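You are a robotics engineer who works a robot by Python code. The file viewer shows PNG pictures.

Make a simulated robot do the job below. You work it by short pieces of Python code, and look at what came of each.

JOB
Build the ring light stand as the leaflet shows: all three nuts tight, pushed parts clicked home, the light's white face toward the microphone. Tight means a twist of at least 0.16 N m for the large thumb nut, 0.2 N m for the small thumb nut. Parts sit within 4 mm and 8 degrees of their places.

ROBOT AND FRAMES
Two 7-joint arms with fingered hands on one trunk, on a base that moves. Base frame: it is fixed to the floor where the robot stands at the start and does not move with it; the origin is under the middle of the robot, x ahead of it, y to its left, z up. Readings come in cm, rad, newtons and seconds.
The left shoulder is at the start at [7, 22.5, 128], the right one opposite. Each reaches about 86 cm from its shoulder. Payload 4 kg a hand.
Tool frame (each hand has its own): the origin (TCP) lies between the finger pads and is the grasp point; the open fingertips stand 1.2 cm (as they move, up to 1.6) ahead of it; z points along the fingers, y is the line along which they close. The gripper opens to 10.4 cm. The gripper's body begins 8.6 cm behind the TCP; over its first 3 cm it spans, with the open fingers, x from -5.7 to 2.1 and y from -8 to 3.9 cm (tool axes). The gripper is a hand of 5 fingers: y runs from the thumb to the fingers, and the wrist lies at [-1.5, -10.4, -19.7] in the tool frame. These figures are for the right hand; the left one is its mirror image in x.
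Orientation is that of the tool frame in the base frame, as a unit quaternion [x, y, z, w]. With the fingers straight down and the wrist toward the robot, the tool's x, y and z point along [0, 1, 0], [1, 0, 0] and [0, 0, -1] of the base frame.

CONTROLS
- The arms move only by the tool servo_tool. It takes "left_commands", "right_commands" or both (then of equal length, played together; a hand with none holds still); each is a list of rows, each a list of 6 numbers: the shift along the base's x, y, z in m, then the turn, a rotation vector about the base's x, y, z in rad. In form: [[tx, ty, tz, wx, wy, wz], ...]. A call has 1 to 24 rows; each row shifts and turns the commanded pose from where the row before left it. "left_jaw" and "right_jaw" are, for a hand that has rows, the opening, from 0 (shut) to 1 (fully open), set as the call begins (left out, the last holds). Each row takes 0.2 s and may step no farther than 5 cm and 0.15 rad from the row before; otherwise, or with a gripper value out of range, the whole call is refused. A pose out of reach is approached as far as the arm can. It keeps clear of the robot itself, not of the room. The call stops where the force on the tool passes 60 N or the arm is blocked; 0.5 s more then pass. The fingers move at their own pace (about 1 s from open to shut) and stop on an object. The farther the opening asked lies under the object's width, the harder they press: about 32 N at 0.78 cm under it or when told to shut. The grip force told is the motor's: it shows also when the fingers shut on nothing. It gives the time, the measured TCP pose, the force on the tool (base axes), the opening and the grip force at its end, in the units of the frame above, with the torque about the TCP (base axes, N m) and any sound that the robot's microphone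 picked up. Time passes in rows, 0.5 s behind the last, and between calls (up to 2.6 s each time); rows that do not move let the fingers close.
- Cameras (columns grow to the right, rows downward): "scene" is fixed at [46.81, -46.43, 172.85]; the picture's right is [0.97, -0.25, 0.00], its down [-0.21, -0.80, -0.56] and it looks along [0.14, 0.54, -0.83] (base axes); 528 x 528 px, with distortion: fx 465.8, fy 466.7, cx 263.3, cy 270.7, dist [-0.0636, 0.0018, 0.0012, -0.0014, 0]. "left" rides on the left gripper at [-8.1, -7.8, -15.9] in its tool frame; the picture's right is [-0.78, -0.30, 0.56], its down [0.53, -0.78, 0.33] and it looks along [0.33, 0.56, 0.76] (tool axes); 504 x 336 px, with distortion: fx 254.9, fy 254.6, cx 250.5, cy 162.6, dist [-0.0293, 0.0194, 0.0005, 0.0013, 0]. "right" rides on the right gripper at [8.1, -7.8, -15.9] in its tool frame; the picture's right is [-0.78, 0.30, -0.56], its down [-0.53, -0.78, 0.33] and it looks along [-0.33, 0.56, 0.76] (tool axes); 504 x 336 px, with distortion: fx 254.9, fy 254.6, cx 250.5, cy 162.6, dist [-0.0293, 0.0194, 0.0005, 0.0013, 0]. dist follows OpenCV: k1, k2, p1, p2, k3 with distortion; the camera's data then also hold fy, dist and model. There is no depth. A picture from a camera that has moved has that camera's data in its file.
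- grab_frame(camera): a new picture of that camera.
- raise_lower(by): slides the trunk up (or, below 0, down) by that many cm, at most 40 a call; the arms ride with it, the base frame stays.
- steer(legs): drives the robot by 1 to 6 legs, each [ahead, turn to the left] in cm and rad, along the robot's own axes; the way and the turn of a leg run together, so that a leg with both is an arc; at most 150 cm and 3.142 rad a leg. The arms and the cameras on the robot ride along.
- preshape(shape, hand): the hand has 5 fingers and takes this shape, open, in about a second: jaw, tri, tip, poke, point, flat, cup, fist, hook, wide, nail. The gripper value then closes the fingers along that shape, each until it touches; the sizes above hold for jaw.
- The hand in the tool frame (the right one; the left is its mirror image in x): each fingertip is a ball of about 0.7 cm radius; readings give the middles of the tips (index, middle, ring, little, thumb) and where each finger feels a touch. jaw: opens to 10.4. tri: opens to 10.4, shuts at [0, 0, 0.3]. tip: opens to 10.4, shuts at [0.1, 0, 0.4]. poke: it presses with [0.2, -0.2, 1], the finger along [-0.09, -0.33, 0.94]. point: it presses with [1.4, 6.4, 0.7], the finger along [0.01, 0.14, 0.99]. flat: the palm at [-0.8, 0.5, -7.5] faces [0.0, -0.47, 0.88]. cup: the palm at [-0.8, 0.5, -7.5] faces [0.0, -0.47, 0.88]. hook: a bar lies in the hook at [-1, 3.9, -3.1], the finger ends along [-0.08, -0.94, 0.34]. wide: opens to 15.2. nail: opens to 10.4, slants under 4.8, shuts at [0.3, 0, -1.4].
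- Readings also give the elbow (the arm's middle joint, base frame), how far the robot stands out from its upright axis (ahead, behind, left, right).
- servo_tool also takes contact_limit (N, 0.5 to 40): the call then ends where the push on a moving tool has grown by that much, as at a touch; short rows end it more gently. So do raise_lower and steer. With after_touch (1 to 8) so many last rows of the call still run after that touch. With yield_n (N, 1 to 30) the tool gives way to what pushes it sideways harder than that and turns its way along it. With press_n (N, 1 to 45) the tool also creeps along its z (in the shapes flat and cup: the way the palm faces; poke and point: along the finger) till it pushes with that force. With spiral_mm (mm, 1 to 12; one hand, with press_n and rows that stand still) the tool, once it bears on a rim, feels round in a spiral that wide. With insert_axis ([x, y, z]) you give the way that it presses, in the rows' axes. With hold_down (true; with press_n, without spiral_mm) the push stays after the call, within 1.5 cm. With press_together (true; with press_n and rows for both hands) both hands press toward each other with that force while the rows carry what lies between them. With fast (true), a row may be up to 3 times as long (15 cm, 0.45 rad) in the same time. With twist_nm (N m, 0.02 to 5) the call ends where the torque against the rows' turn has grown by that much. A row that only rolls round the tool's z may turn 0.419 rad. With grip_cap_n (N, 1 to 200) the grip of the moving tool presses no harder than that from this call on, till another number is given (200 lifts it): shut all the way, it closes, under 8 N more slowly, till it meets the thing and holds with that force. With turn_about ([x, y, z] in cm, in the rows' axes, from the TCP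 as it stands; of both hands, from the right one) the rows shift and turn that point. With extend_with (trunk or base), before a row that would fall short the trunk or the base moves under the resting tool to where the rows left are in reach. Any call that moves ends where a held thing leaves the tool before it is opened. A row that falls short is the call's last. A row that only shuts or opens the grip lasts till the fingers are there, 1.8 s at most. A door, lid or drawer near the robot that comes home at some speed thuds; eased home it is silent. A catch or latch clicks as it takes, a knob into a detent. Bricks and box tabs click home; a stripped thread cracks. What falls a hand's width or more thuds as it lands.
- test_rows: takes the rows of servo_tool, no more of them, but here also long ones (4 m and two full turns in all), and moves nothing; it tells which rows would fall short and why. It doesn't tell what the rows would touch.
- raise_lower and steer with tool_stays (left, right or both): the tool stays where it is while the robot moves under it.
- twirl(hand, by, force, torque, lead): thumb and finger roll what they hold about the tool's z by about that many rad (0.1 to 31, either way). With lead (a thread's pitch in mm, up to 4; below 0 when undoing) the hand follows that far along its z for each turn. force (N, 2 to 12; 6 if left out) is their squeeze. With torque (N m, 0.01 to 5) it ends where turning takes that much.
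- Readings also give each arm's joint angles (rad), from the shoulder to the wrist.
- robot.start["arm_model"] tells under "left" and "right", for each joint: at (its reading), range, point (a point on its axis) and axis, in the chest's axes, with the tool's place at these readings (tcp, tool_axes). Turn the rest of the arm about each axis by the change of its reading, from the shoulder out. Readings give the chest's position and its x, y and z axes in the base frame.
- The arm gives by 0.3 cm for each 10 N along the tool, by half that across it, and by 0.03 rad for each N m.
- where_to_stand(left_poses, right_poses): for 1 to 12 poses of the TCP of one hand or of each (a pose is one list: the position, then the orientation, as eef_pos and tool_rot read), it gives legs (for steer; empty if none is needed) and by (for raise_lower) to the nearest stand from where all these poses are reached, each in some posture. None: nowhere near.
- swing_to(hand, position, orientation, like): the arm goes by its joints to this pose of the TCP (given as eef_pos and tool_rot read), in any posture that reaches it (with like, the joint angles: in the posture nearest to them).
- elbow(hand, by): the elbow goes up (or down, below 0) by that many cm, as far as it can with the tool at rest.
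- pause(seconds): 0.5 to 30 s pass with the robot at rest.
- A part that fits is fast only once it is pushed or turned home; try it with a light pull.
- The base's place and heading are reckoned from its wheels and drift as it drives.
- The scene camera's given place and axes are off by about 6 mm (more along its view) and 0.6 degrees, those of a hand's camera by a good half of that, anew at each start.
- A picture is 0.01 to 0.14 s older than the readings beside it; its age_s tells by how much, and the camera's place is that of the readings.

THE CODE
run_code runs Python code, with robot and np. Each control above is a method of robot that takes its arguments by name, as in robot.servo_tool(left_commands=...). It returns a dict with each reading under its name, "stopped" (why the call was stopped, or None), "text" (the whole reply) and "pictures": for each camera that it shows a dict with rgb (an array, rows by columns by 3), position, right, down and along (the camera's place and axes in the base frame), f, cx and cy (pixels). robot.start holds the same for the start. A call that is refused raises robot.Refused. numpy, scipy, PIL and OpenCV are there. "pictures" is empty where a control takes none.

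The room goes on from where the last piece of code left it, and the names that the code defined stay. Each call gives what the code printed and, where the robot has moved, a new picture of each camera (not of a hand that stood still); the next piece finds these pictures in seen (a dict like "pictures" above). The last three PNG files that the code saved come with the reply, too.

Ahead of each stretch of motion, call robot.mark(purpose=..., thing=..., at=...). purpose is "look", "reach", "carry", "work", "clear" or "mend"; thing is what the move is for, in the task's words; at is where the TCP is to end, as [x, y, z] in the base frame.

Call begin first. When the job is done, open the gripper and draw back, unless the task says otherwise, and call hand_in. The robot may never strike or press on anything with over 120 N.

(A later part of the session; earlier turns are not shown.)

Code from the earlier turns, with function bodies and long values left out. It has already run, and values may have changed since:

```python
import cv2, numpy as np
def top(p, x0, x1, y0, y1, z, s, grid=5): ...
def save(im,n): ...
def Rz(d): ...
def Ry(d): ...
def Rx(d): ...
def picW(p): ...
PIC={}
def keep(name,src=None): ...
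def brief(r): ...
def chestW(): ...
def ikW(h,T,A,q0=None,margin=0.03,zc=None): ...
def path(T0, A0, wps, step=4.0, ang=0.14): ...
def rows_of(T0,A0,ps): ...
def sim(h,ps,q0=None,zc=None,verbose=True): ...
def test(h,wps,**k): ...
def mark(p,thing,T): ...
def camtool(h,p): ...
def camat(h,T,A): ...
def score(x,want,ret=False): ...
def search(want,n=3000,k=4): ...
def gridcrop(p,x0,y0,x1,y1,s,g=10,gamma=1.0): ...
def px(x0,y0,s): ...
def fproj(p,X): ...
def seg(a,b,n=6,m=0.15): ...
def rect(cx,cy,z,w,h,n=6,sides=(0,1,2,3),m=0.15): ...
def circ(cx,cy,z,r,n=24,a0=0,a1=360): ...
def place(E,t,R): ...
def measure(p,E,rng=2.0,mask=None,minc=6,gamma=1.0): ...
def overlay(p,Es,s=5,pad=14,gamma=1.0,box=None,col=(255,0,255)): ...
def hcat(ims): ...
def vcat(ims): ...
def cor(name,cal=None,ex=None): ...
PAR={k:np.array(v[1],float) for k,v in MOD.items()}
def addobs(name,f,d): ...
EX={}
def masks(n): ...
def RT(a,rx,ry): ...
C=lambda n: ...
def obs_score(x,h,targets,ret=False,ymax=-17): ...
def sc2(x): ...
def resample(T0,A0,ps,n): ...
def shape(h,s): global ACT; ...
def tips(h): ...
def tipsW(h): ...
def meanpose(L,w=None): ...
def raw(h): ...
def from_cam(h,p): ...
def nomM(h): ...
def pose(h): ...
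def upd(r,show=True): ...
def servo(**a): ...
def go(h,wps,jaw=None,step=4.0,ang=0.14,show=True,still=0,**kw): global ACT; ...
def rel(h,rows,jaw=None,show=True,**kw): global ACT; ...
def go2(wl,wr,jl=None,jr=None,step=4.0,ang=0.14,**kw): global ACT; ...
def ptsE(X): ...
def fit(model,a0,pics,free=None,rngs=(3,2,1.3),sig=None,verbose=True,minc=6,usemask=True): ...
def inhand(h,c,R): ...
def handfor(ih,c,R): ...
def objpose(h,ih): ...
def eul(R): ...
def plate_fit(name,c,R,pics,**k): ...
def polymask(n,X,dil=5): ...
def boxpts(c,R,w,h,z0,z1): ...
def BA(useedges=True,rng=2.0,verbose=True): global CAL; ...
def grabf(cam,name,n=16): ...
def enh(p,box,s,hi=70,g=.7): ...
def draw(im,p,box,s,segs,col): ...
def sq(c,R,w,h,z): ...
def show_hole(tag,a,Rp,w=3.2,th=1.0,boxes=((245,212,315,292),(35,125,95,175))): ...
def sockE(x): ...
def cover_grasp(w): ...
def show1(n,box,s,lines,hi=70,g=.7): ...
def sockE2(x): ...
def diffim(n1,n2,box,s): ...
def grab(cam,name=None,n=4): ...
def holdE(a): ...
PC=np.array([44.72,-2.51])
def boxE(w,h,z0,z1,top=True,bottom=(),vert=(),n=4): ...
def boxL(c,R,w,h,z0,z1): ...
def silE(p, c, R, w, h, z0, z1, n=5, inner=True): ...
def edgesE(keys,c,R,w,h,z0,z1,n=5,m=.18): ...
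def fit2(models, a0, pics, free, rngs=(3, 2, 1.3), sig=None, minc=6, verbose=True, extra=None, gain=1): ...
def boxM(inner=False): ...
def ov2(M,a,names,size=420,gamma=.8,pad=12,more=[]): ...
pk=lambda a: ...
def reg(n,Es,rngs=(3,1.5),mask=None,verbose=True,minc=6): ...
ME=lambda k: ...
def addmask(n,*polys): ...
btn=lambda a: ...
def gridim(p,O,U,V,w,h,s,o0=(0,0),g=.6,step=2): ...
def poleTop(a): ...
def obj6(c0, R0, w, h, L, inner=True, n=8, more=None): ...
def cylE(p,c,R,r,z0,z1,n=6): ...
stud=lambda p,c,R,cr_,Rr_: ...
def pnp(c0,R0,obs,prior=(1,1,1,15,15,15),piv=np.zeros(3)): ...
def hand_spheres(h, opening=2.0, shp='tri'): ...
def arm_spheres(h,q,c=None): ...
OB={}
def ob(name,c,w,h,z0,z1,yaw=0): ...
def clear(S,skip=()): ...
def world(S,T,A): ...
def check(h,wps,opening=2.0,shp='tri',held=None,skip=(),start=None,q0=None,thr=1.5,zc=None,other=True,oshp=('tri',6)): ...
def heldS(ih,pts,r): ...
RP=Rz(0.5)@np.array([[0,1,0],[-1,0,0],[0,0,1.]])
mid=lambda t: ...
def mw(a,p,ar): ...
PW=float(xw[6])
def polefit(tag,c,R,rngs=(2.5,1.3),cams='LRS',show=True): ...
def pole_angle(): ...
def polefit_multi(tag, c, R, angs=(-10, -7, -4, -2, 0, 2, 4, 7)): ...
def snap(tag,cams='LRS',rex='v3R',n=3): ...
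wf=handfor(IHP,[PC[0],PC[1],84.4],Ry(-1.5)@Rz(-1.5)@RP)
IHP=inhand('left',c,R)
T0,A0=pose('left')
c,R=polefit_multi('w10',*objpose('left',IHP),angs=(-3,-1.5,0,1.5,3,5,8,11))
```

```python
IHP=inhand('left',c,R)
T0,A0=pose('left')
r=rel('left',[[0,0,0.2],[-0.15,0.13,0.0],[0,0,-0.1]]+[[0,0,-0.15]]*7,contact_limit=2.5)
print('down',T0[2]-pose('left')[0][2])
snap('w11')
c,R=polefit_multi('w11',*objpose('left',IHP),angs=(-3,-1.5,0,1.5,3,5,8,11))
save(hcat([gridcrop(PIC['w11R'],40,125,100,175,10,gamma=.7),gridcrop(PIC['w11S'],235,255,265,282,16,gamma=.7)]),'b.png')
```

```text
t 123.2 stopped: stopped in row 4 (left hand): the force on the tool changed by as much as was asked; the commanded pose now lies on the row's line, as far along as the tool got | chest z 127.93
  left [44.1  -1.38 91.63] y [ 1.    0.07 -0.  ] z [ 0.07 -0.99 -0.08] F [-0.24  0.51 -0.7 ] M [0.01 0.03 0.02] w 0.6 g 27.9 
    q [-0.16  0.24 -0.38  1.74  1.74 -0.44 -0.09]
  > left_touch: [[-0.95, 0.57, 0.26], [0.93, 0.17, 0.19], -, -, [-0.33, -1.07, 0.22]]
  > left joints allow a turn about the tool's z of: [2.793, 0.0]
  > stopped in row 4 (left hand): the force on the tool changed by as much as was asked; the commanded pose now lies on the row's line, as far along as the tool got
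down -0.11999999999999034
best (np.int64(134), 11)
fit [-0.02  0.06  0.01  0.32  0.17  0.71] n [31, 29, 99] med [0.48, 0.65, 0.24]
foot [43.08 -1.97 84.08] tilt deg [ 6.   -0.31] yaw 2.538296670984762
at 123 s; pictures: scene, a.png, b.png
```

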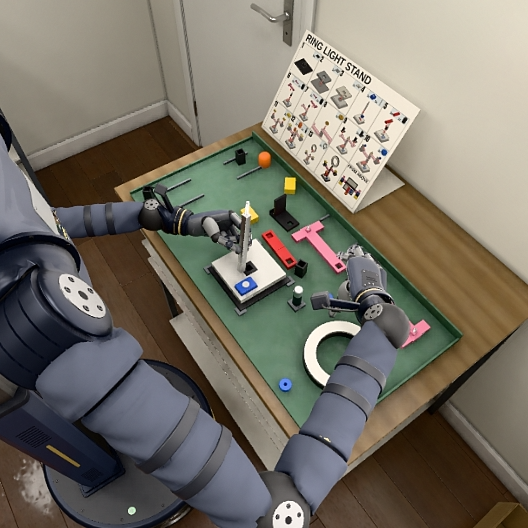

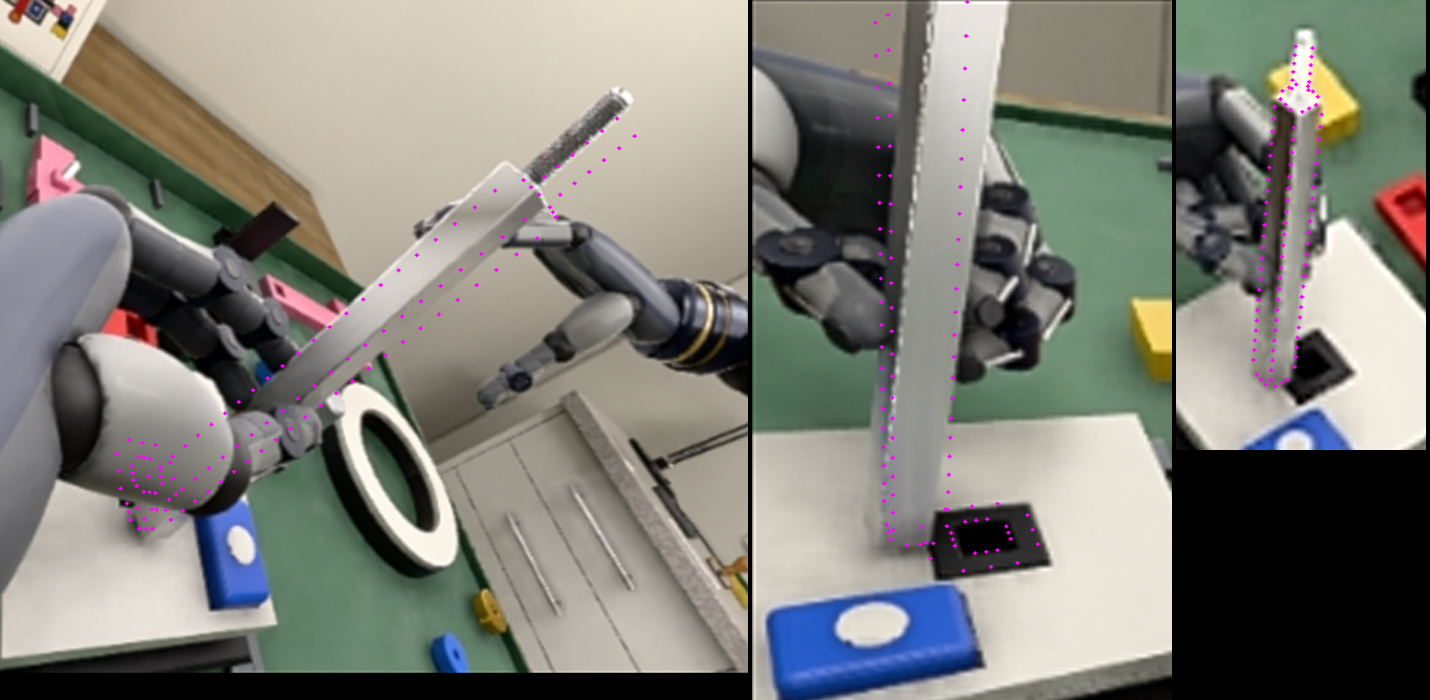

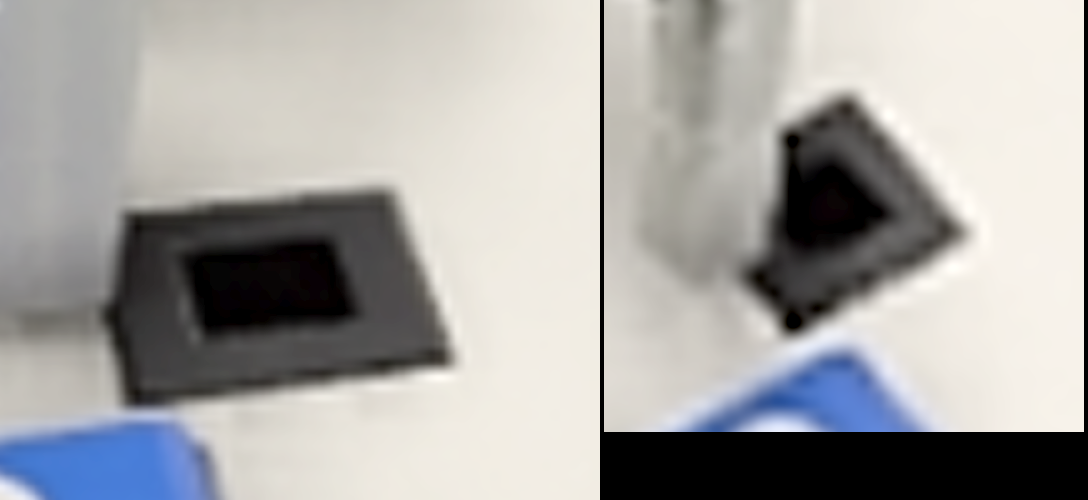

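```python
mark('mend','pole',pose('left')[0]+[0.5,0,0.4])
r=rel('left',[[0.25,0,0.2],[0.25,0,0.2],[0,0,0],[0,0,0]],jaw=0,grip_cap_n=10)
ims=[gridcrop(grab('right',None,1),10,0,110,190,3)];print(tips('left')[[0,1,4]])
for i in range(2):
    r=robot.pause(seconds=0.6);upd(r,False);t=tips('left');print(r['t'],t[0],t[1],t[4],r['left_grasp_force'],r['left_gripper_width'])
    ims.append(gridcrop(grab('right',None,1),10,0,110,190,3))
save(hcat(ims),'a.png')
```

```text
t 124.5 stopped: None | chest z 127.93
  left [44.6  -1.38 92.02] y [ 1.    0.07 -0.  ] z [ 0.07 -0.99 -0.08] F [-0.26 -0.12 -0.2 ] M [ 0.03 -0.   -0.01] w 0.78 g 10.9 
    q [-0.15  0.25 -0.39  1.74  1.72 -0.43 -0.06]
  > left_mean force: [0.01, 0.31, -0.51]
  > left_touch: [[-0.74, 0.5, 0.33], [0.91, 0.51, 0.24], -, -, [-0.1, -0.86, 0.45]]
  > right_mean force: [0.45, 0.34, 0.08]
  > left joints allow a turn about the tool's z of: [2.793, 0.0]
[[-0.68  1.01  0.29]
 [ 0.85  1.03  0.4 ]
 [-0.02 -1.42  0.44]]
125.2 [-0.72  1.07  0.32] [0.91 1.1  0.39] [ 0.11 -1.45  0.36] 9.7 0.63
125.8 [-0.72  1.07  0.32] [0.91 1.1  0.39] [ 0.11 -1.45  0.36] 10.0 0.63
at 126 s; pictures: scene, left, a.png
```

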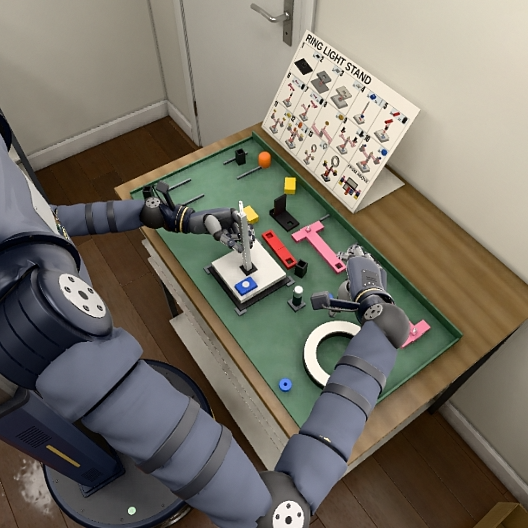

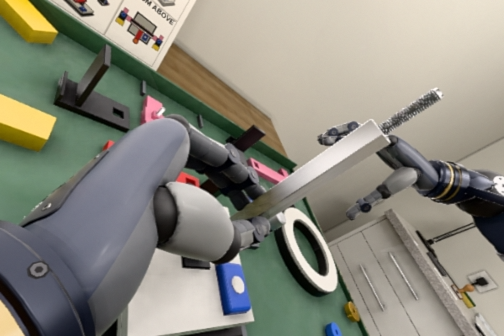

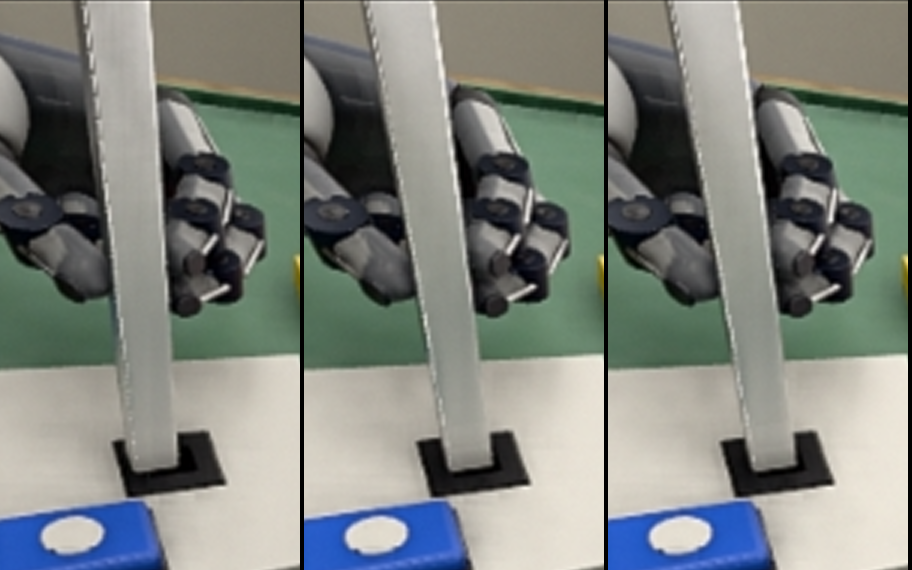

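```python
snap('w12')
c,R=polefit_multi('w12',*objpose('left',IHP),angs=(3,5,6,7,8));IHP=inhand('left',c,R);print(IHP)
save(hcat([gridcrop(PIC['w12R'],40,125,100,175,10,gamma=.7),gridcrop(PIC['w12S'],235,255,265,282,16,gamma=.7)]),'b.png')
```

```text
best (np.int64(180), 5)
fit [-0.    0.03  0.    0.04 -0.11 -0.33] n [60, 67, 79] med [0.24, 0.42, 0.66]
foot [44.7  -2.53 84.29] tilt deg [-1.36  2.77] yaw -2.4020809142623625
(array([7.59, 0.03, 1.77]), array([[-0.13, -0.04, -0.99],
       [-0.12,  0.99, -0.02],
       [ 0.99,  0.11, -0.13]]))
at 126 s; pictures: a.png, b.png
```

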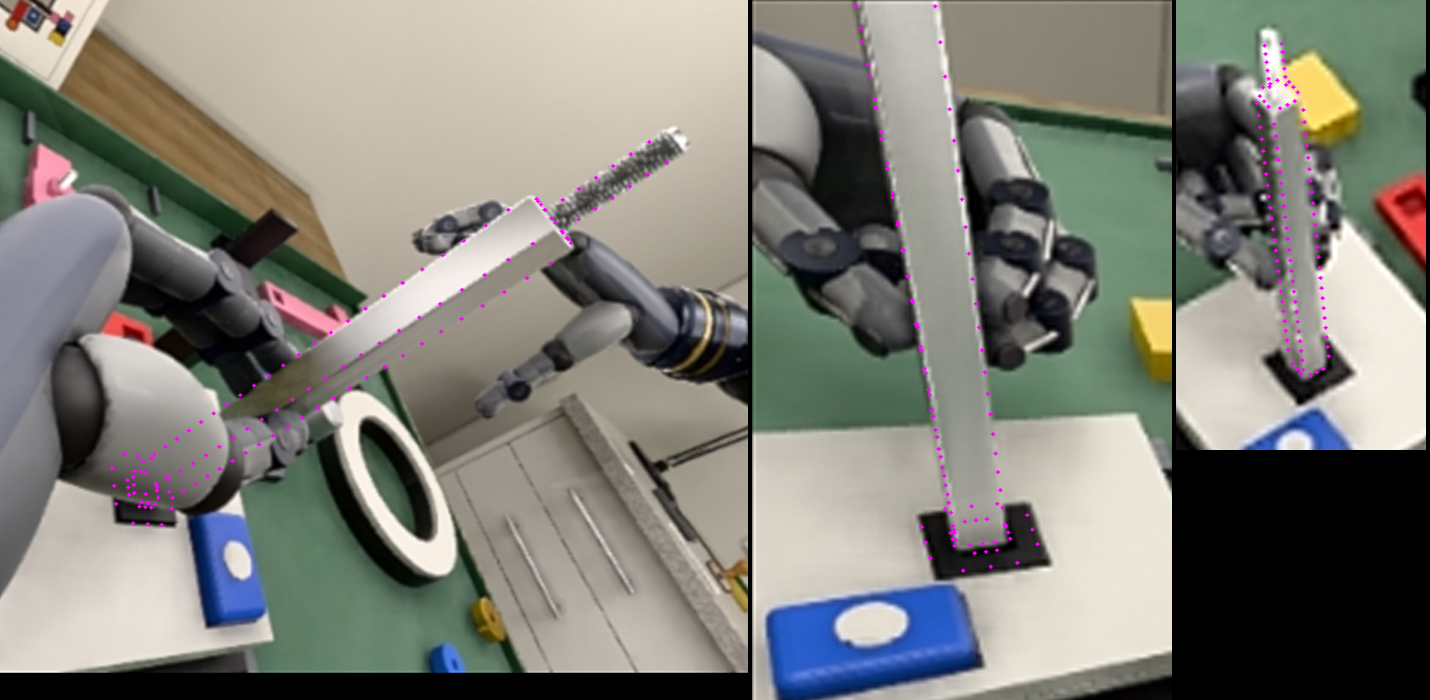

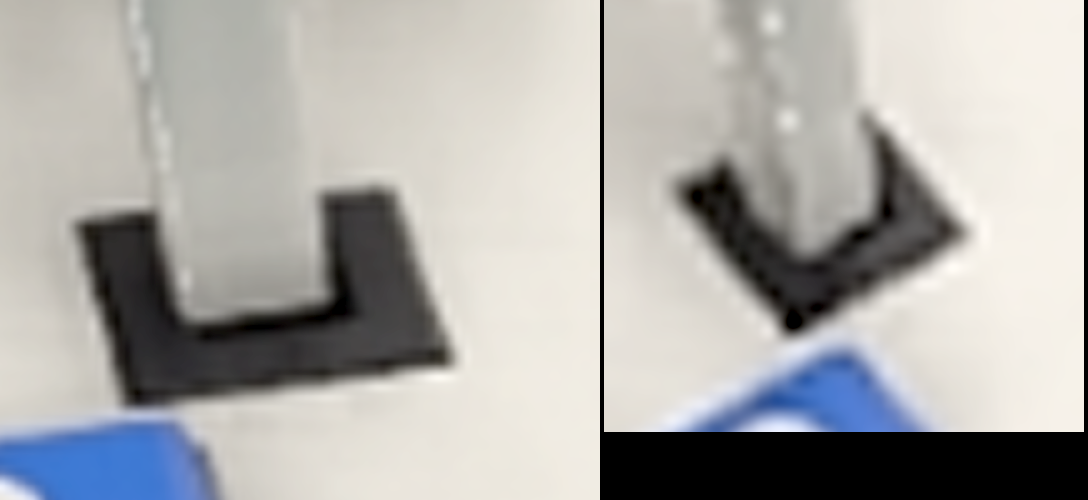

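```python
Rn=Rx(2.0)@Ry(0.8)@Rz(1.2)@R
w1=handfor(IHP,c+[0.08,0.15,0],Rn)
T0,A0=pose('left')
mark('carry','pole',w1[0]-[0,0,3])
r=go('left',[w1+(0.2,),(w1[0]-[0,0,1.5],None,0.15)],ang=0.02,contact_limit=2.5)
snap('w13')
c,R=polefit_multi('w13',*objpose('left',IHP),angs=(-3,0,3))
save(hcat([gridcrop(PIC['w13R'],40,125,100,175,10,gamma=.7),gridcrop(PIC['w13S'],235,255,265,282,16,gamma=.7)]),'b.png')
```

```text
t 127.8 stopped: stopped in row 7 (left hand): the force on the tool changed by as much as was asked; the commanded pose now lies on the row's line, as far along as the tool got | chest z 127.93
  left [44.6  -1.48 91.81] y [ 1.    0.09 -0.01] z [ 0.09 -0.99 -0.12] F [-0.38  0.14  1.6 ] M [ 0.02 -0.02  0.03] w 0.74 g 10.2 
    q [-0.14  0.28 -0.43  1.77  1.61 -0.36  0.07]
  > left_touch: [[-0.9, 0.49, 0.34], [0.88, 0.69, 0.21], -, -, [0.03, -0.89, 0.39]]
  > left joints allow a turn about the tool's z of: [0.0, 0.0]
  > stopped in row 7 (left hand): the force on the tool changed by as much as was asked; the commanded pose now lies on the row's line, as far along as the tool got
best (np.int64(191), -3)
fit [ 0.    0.01 -0.    0.    0.05  0.68] n [63, 61, 86] med [0.17, 0.38, 0.66]
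foot [44.9  -2.32 84.15] tilt deg [-2.53  0.09] yaw -0.24495436826482184
at 128 s; pictures: scene, a.png, b.png
```

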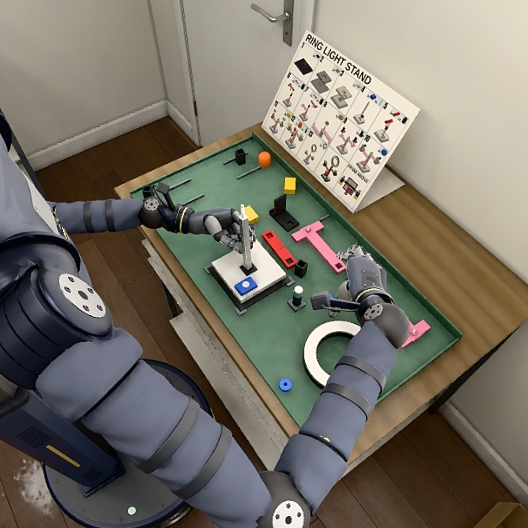

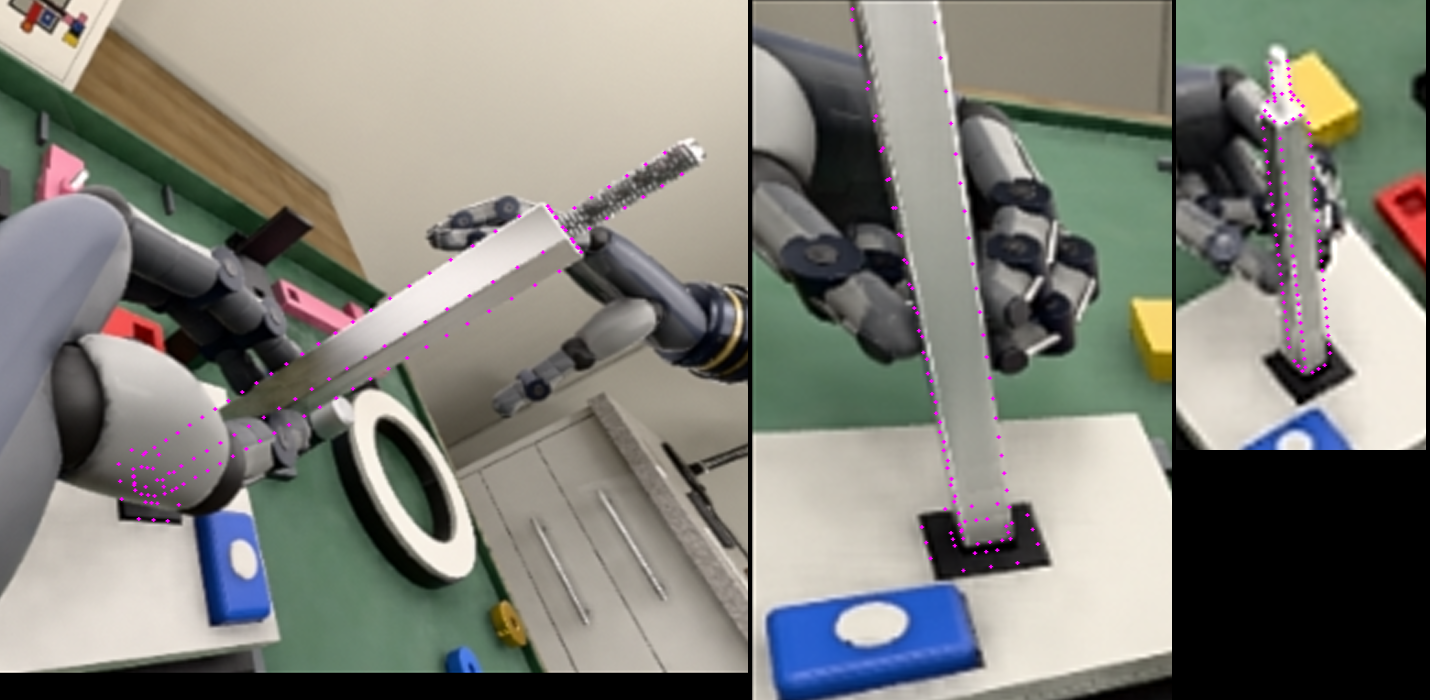

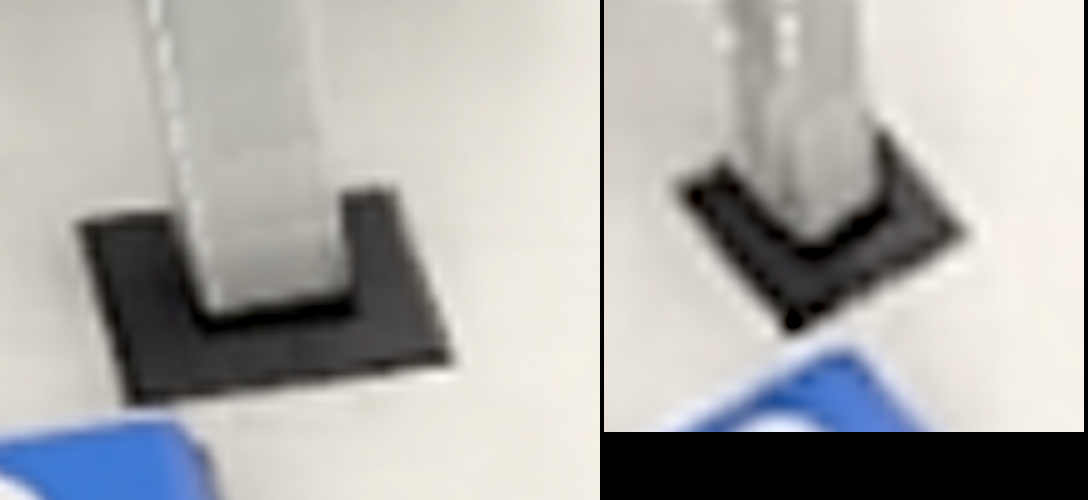

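```python
import inspect,time
snap('x1',n=5)
print(pose('left'),pose('right'))
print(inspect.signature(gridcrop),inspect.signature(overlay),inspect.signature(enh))
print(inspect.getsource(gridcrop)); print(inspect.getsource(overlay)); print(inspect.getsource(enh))
pL=C('x1L');pR=C('x1R');pS=C('x1S')
for p in (pL,pR,pS): print(fproj(p,np.array([[44.72,-2.51,84.0]])))
save(hcat([PIC['x1L']['rgb'],PIC['x1R']['rgb']]),'a.png')
save(PIC['x1S']['rgb'],'b.png')
```

```text
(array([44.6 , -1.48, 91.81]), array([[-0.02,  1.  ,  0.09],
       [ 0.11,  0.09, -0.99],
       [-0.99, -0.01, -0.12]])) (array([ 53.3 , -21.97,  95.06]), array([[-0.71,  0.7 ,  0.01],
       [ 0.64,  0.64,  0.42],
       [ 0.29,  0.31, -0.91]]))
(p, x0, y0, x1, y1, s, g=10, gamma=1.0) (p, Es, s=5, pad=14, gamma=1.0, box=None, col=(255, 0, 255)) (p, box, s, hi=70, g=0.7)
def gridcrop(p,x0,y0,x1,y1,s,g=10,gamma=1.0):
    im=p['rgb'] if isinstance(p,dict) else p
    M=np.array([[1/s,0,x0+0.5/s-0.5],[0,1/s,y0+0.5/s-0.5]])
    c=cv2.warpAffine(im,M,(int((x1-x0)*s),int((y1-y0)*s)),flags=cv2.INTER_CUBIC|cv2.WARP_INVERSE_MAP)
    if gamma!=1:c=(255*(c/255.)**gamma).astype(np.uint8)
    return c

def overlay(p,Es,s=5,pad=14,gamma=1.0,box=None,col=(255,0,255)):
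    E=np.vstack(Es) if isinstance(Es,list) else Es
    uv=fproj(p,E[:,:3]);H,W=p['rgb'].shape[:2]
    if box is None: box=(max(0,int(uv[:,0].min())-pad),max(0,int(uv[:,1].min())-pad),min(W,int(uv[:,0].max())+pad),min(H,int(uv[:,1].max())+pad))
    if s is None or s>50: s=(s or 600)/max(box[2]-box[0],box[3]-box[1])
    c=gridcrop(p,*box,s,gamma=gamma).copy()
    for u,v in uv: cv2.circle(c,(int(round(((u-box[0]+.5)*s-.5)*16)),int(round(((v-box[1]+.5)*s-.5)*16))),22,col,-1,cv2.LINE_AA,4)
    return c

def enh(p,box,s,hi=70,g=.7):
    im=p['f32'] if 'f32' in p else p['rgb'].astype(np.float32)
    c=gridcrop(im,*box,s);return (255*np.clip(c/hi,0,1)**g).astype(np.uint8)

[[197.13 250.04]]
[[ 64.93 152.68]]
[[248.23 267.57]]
at 128 s; pictures: a.png, b.png
```

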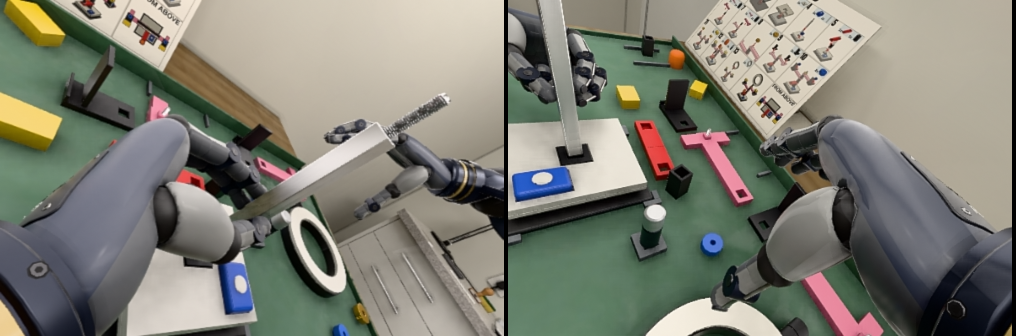

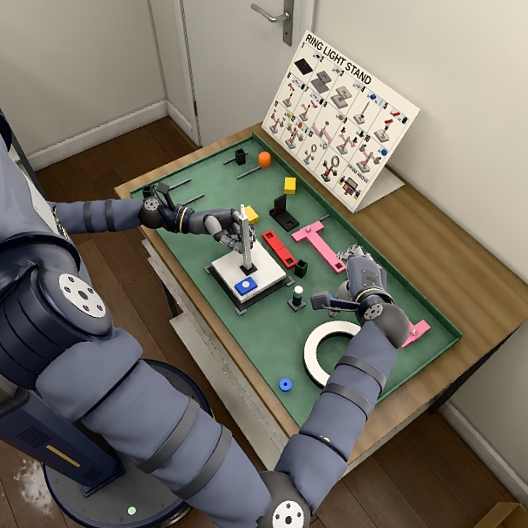

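```python
a=enh(PIC['x1R'],(45,130,95,175),14,hi=110,g=.7); b=enh(PIC['x1S'],(233,252,263,280),22,hi=130,g=.7)
save(hcat([a,b]),'a.png')
print(c,R)
c1,R1=polefit('x1',c,R,rngs=(1.5,1.2),show=False)
```

```text
[44.9  -2.32 84.15] [[-0.    1.   -0.04]
 [-1.   -0.    0.  ]
 [ 0.    0.04  1.  ]]
fit [-0.   -0.   -0.   -0.02  0.01  0.04] n [62, 61, 85] med [0.17, 0.4, 0.68]
foot [44.9  -2.33 84.15] tilt deg [-2.53  0.11] yaw -0.208489129386664
at 128 s; pictures: a.png
```

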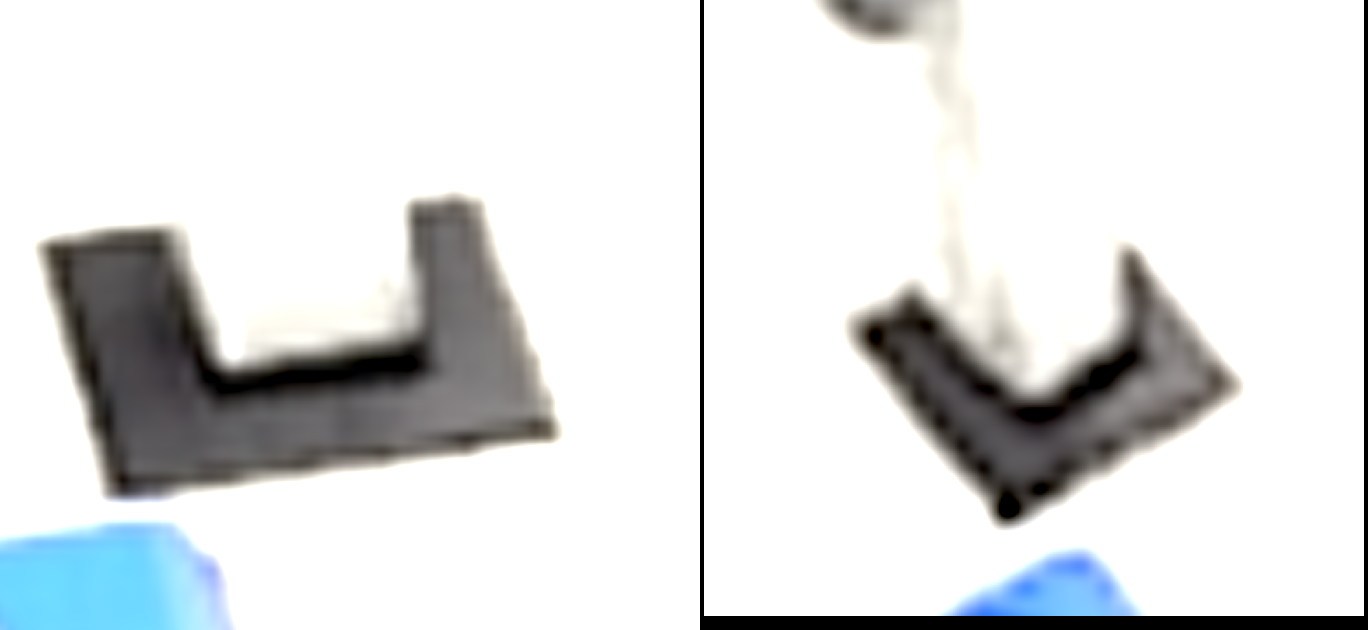

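```python
a=enh(PIC['x1R'],(45,130,95,175),14,hi=255,g=.6)
Mp,cr=obj6(c1,R1,PW,PW,18)
b=overlay(C('x1R'),[Mp(np.zeros(6),C('x1R'),np.zeros(6)),ME('boss')],14,box=(45,130,95,175),gamma=.6)
save(hcat([a,b]),'a.png'); print(PAR['boss'],PW)
save(hcat([top(C('x1R'),42.5,47,-4.8,-0.3,84.0,130,0.5),top(C('x1S'),42.5,47,-4.8,-0.3,84.0,130,0.5)]),'b.png')
```

```text
[44.72 -2.52 84.03  0.8   2.91  1.52] 1.3420973988868363
at 128 s; pictures: a.png, b.png
```

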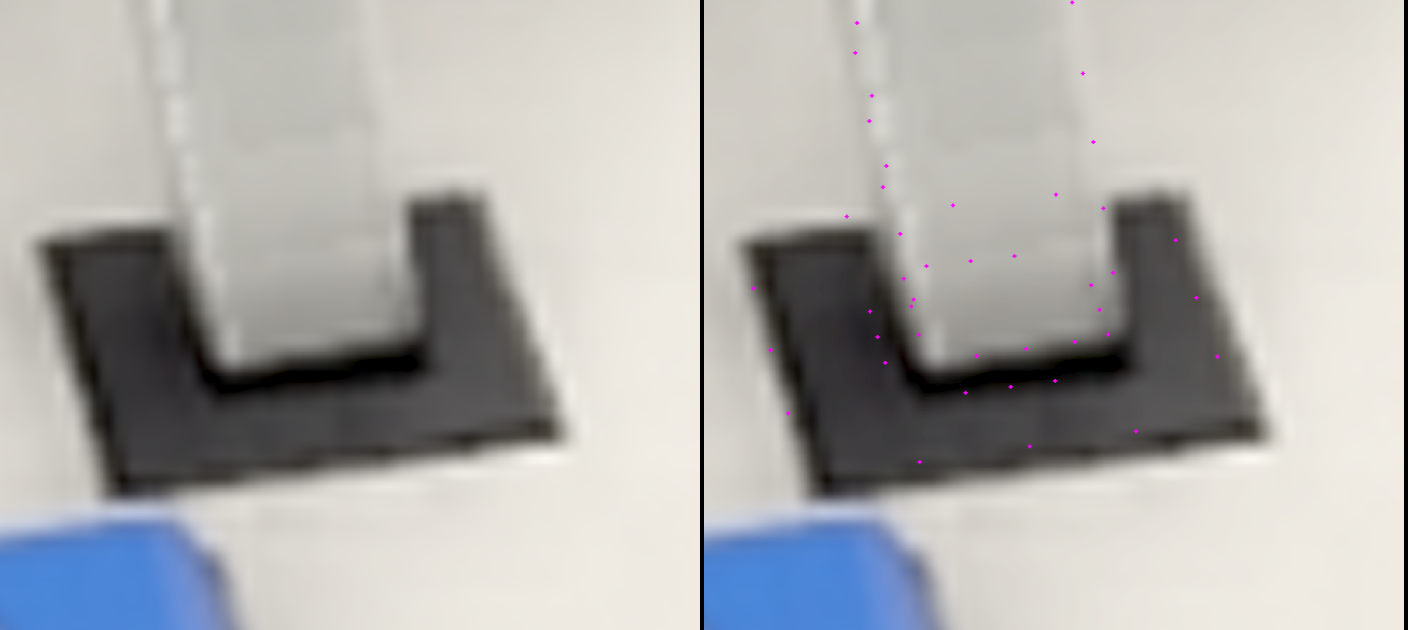

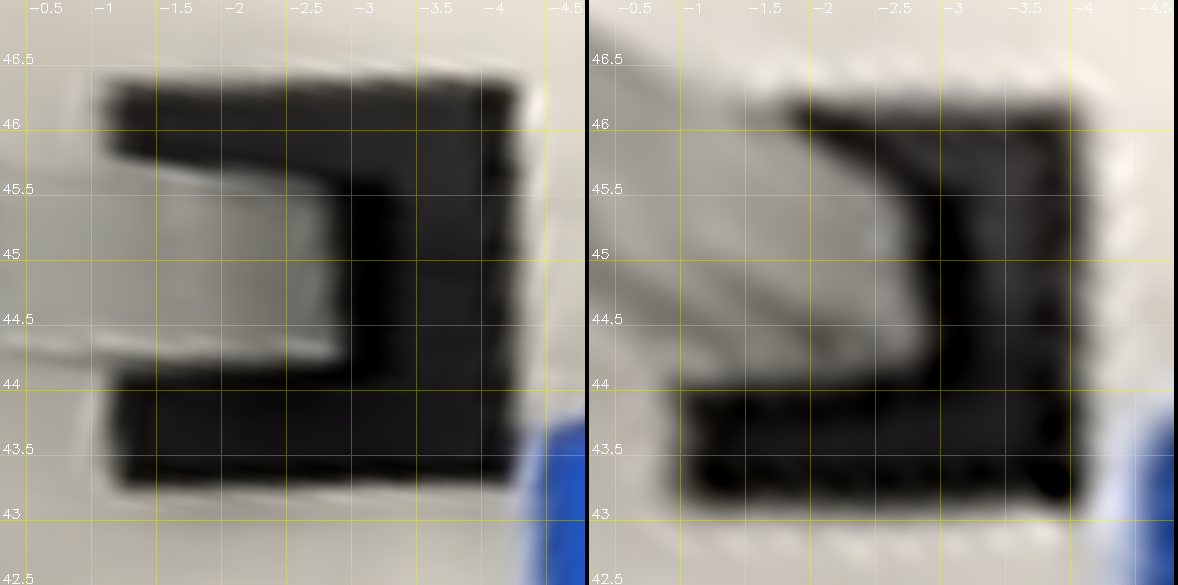

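```python
T,A=pose('left')
mark('carry','pole',T+[-0.1,-0.25,-2.7])
r=rel('left',[[-0.05,-0.12,0.15],[-0.05,-0.13,0],[0,0,0]],show=False)
r=rel('left',[[0,0,-0.2]]*6,contact_limit=2.5)
snap('x2',n=3)
a=enh(PIC['x2R'],(45,130,95,175),14,hi=255,g=.6)
save(hcat([a,top(C('x2R'),42.5,47,-4.8,-0.3,84.0,130,0.5)]),'a.png')
```

```text
t 129.9 stopped: None | chest z 127.93
  left [44.51 -1.78 90.74] y [ 1.    0.1  -0.01] z [ 0.09 -0.99 -0.12] F [ 1.64 -0.17  1.2 ] M [-0.01  0.01  0.  ] w 0.7 g 9.9 
    q [-0.14  0.26 -0.42  1.74  1.66 -0.38 -0.01]
  > left_touch: [[-0.85, 0.47, 0.3], [0.79, 0.62, 0.27], -, -, [-0.02, -0.9, 0.39]]
  > left joints allow a turn about the tool's z of: [0.0, 0.0]
at 130 s; pictures: scene, left, a.png
```

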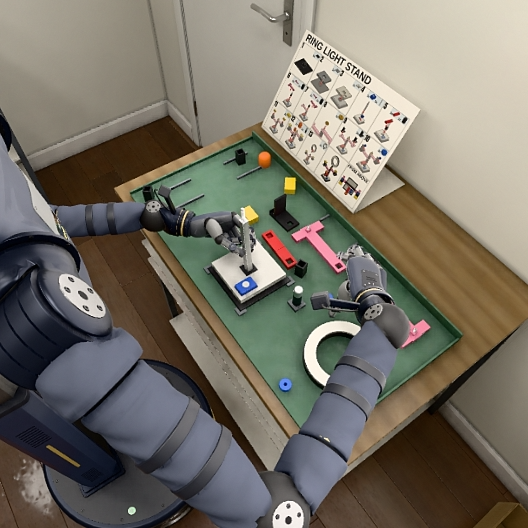

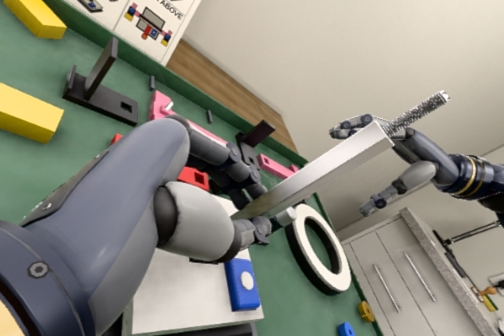

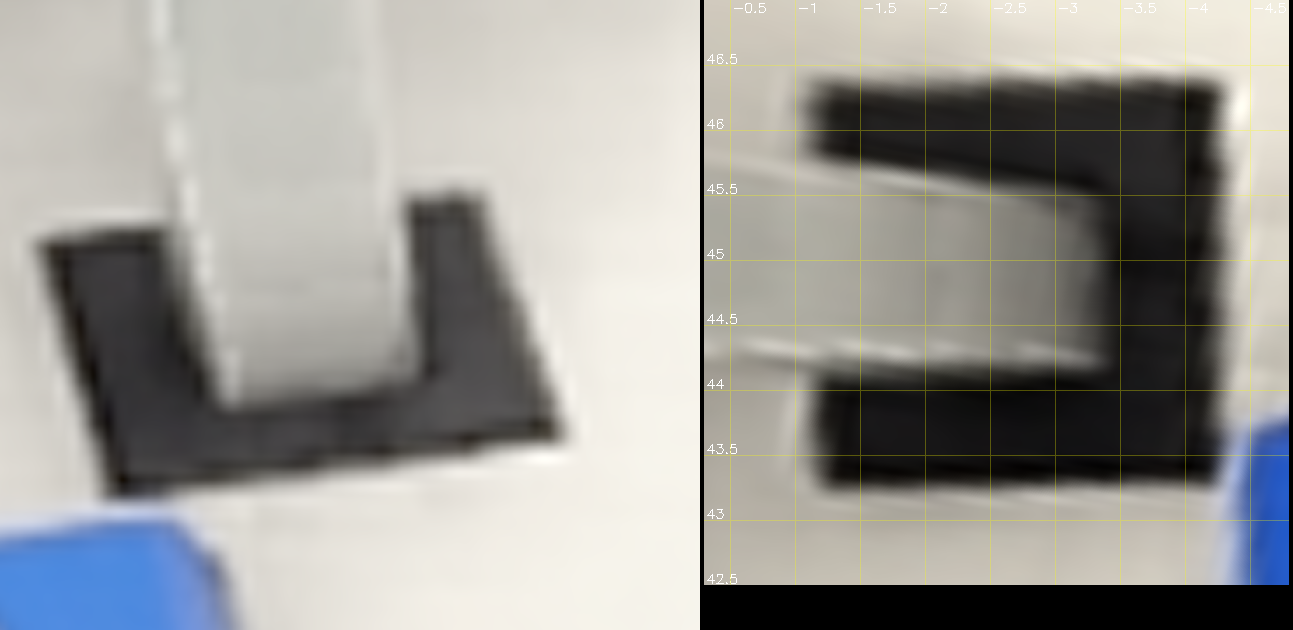

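```python
T,A=pose('left')
mark('work','pole',T+[0.25,0,-1.7])
w=np.radians(2.0)/4
r=rel('left',[[0.06,0,-0.15,0,w,0]]*4+[[0,0,-0.2]]*7,contact_limit=5)
snap('x3',n=3)
c1,R1=polefit('x3',c1+pose('left')[0]-np.array([44.6,-1.48,91.81])+[-0.25,0,0],Ry(2)@R1,rngs=(2.5,1.2),show=True)
```

```text
t 132.6 stopped: stopped in row 11 (left hand): the force on the tool changed by as much as was asked; the commanded pose now lies on the row's line, as far along as the tool got | chest z 127.92
  left [44.77 -1.82 89.33] y [ 0.99  0.09 -0.04] z [ 0.09 -0.99 -0.12] F [-0.3  -0.53 -1.3 ] M [-0.   -0.01 -0.03] w 0.81 g 9.8 
    q [-0.14  0.24 -0.42  1.69  1.68 -0.39 -0.02]
  > left_touch: [[-0.8, 0.43, 0.33], [0.93, 0.6, 0.31], -, -, [-0.16, -0.9, 0.34]]
  > left joints allow a turn about the tool's z of: [0.0, 0.0]
  > heard: snap
  > stopped in row 11 (left hand): the force on the tool changed by as much as was asked; the commanded pose now lies on the row's line, as far along as the tool got
fit [ 0.08 -0.14  0.06 -0.52 -0.13 -1.53] n [60, 65, 73] med [0.24, 0.39, 0.66]
foot [44.92 -2.88 81.74] tilt deg [-0.65  0.64] yaw -1.7305726011330236
at 133 s; pictures: scene, left, a.png
```

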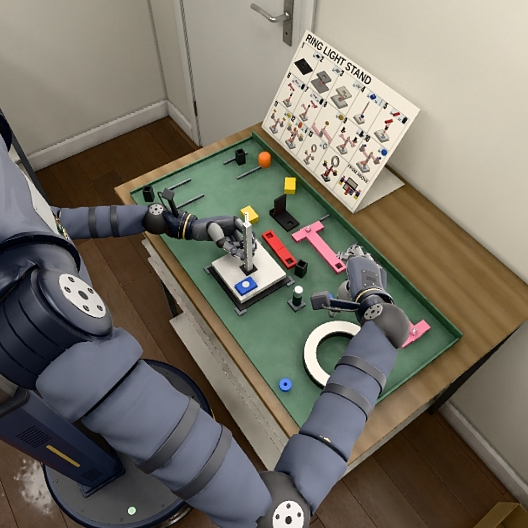

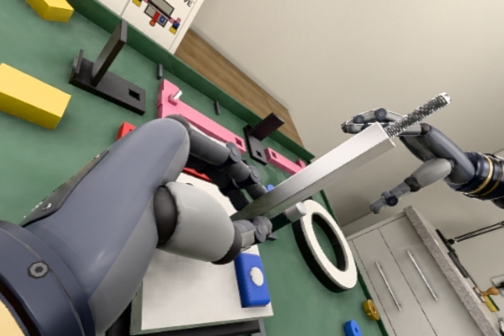

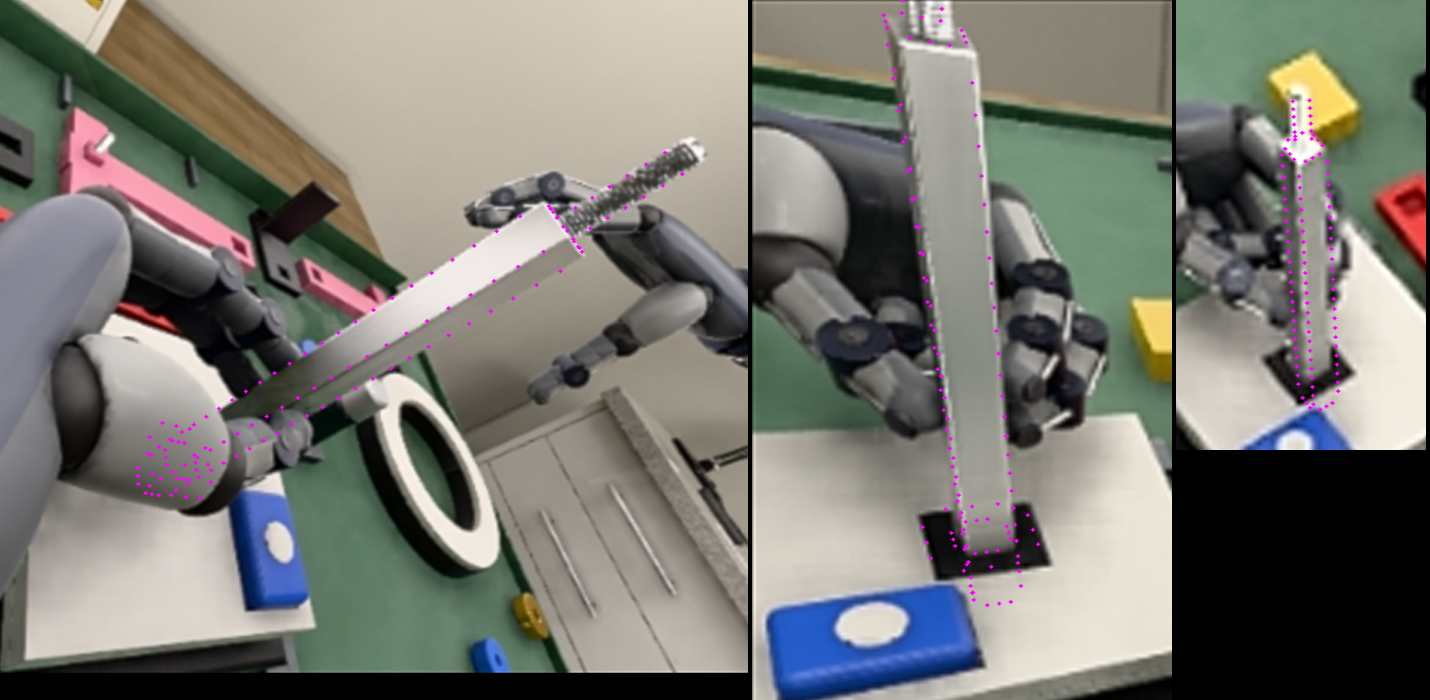

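```python
T,A=pose('left')
mark('work','pole',T+[0,0,0.2])
r=rel('left',[[0,0,0.1]]*4,contact_limit=3)
snap('x4',n=4)
c2,R2=polefit('x4',c1,R1,rngs=(2.5,1.2),show=False)
print(OB.keys() if isinstance(OB,dict) else OB)
```

```text
t 133.7 stopped: stopped in row 3 (left hand): the force on the tool changed by as much as was asked; the commanded pose now lies on the row's line, as far along as the tool got | chest z 127.93
  left [44.79 -1.82 89.36] y [ 0.99  0.09 -0.05] z [ 0.09 -0.99 -0.12] F [-0.18 -0.79 -1.6 ] M [ 0.    0.01 -0.05] w 0.81 g 10.3 
    q [-0.13  0.26 -0.43  1.7   1.66 -0.38  0.01]
  > left_touch: [[-0.82, 0.51, 0.31], [0.9, 0.59, 0.3], -, -, [-0.03, -0.97, 0.41]]
  > left joints allow a turn about the tool's z of: [0.0, 0.0]
  > stopped in row 3 (left hand): the force on the tool changed by as much as was asked; the commanded pose now lies on the row's line, as far along as the tool got
fit [ 0.02 -0.11 -0.04 -0.04  0.43 -0.31] n [63, 74, 52] med [0.24, 0.36, 0.76]
foot [44.87 -3.   81.7 ] tilt deg [-0.22  0.69] yaw -2.043509541728204
dict_keys(['mat', 'cover', 'remote', 'backwall', 'rimL', 'rimR', 'sp1', 'sp2', 'sp3', 'orange', 'yel1', 'yel2', 'brA', 'brAu', 'brB', 'brBu', 'mic', 'ring', 'nutA', 'leaf0', 'leaf1', 'leaf2', 'leaf3', 'leaf4', 'leaf5'])
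at 134 s; pictures: scene
```

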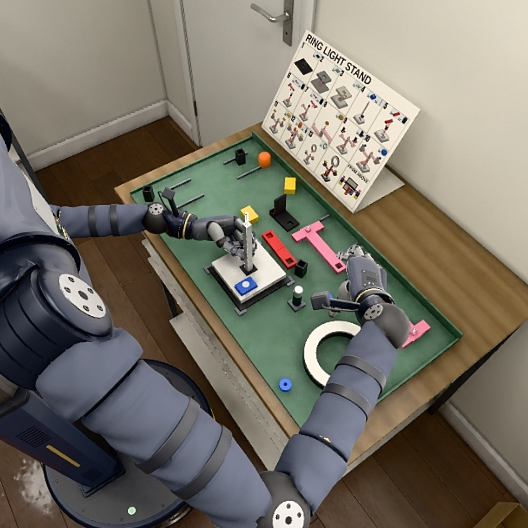

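```python
print([k for k in PIC][:200])
print({k:np.round(v,2) for k,v in PAR.items()})
save(gridcrop(PIC['x4S'],255,20,425,215,6),'a.png')
```

```text
['s0S', 's0R', 's0L', 's1S', 's1R', 's1L', 's2R', 's3L', 's3R', 's3S', 't1L', 't1R', 't2L', 't2R', 't2S', 't3L', 't3S', 't4L', 't4S', 't4R', 't5L', 't5S', 't6L', 't7L', 't7S', 't7R', 't8L', 't8R', 't9L', 't9R', 't10L', 't10S', 't10R', 't11L', 't11S', 't11R', 't12L', 't12R', 't13L', 't13R', 't14L', 't14R', 't15L', 't15R', 't16L', 't16R', 't17L', 't17R', 't18L', 't18R', 't19L', 't19R', 't19S', 'u1L', 'u1S', 'u2L', 'u2S', 'u3L', 'u3R', 'u3S', 'u4L', 'u4R', 'u4S', 'u5L', 'u5R', 'u5S', 'u6L', 'u6R', 'u6S', 'v1L', 'v2L', 'v3L', 'v3R', 'v4L', 'v4R', 'v5L', 'v5R', 'w1L', 'w1S', 'w2L', 'w2S', 'w3L', 'w4L', 'w4S', 'w5L', 'w5R', 'w5S', 'w6L', 'w6R', 'w6S', 'w7L', 'w7R', 'w7S', 'w8L', 'w8R', 'w8S', 'w9L', 'w9R', 'w9S', 'w10L', 'w10R', 'w10S', 'w11L', 'w11R', 'w11S', 'w12L', 'w12R', 'w12S', 'w13L', 'w13R', 'w13S', 'x1L', 'x1R', 'x1S', 'x2L', 'x2R', 'x2S', 'x3L', 'x3R', 'x3S', 'x4L', 'x4R', 'x4S']
{'grey': array([42.71, 20.77, 82.12, 12.26, 10.94,  3.19,  4.39, -0.4 ]), 'white': array([57.81, 22.15, 82.45,  0.91, 12.46,  3.11,  3.79, -3.22,  3.1 ,  4.49,  4.94, -0.05]), 'red': array([54.88, -0.51, 81.84, -2.96,  2.8 , 11.78,  4.49, -4.51,  1.5 ,  1.5 ]), 'pinkA': array([ 63.49, -12.68,  81.8 ,  -1.89,   2.84,   1.41,   1.43,  12.52,   8.45,   2.43]), 'base': array([44.55, -2.31, 81.23,  0.47, 13.95]), 'ring': array([ 49.12, -30.78,  82.82,   7.87,   5.33]), 'yel2': array([54.73, 12.33, 82.42, -2.16,  2.82,  4.43]), 'yel1': array([ 69.54,  14.98,  82.41, -38.96,   2.85,   4.45]), 'pinkB': array([ 65.7 , -23.  ,  81.81, 179.45,   2.86,   1.4 ,   1.42,  12.54,   8.47,   2.41]), 'boss': array([44.72, -2.52, 84.03,  0.8 ,  2.91,  1.52]), 'grey2':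 array([44.62, -2.37, 85.76,  1.5 , 10.99,  3.21, -2.26,  0.64]), 'hold': array([44.7 , -2.51, 81.25,  0.43,  7.76,  2.08,  0.67]), 'whiteF': array([ 44.73,  -2.48,  83.85, -89.69,  12.43,   3.16,   3.82,  -3.21,   3.1 ,   4.48,  -0.02,  -0.25]), 'greyF': array([44.77, -2.53, 82.42,  0.37, 11.01,  3.3 , -0.07,  0.46]), 'sock': array([45.86, -2.39, 84.5 ,  0.42,  0.95])}
at 134 s; pictures: a.png
```

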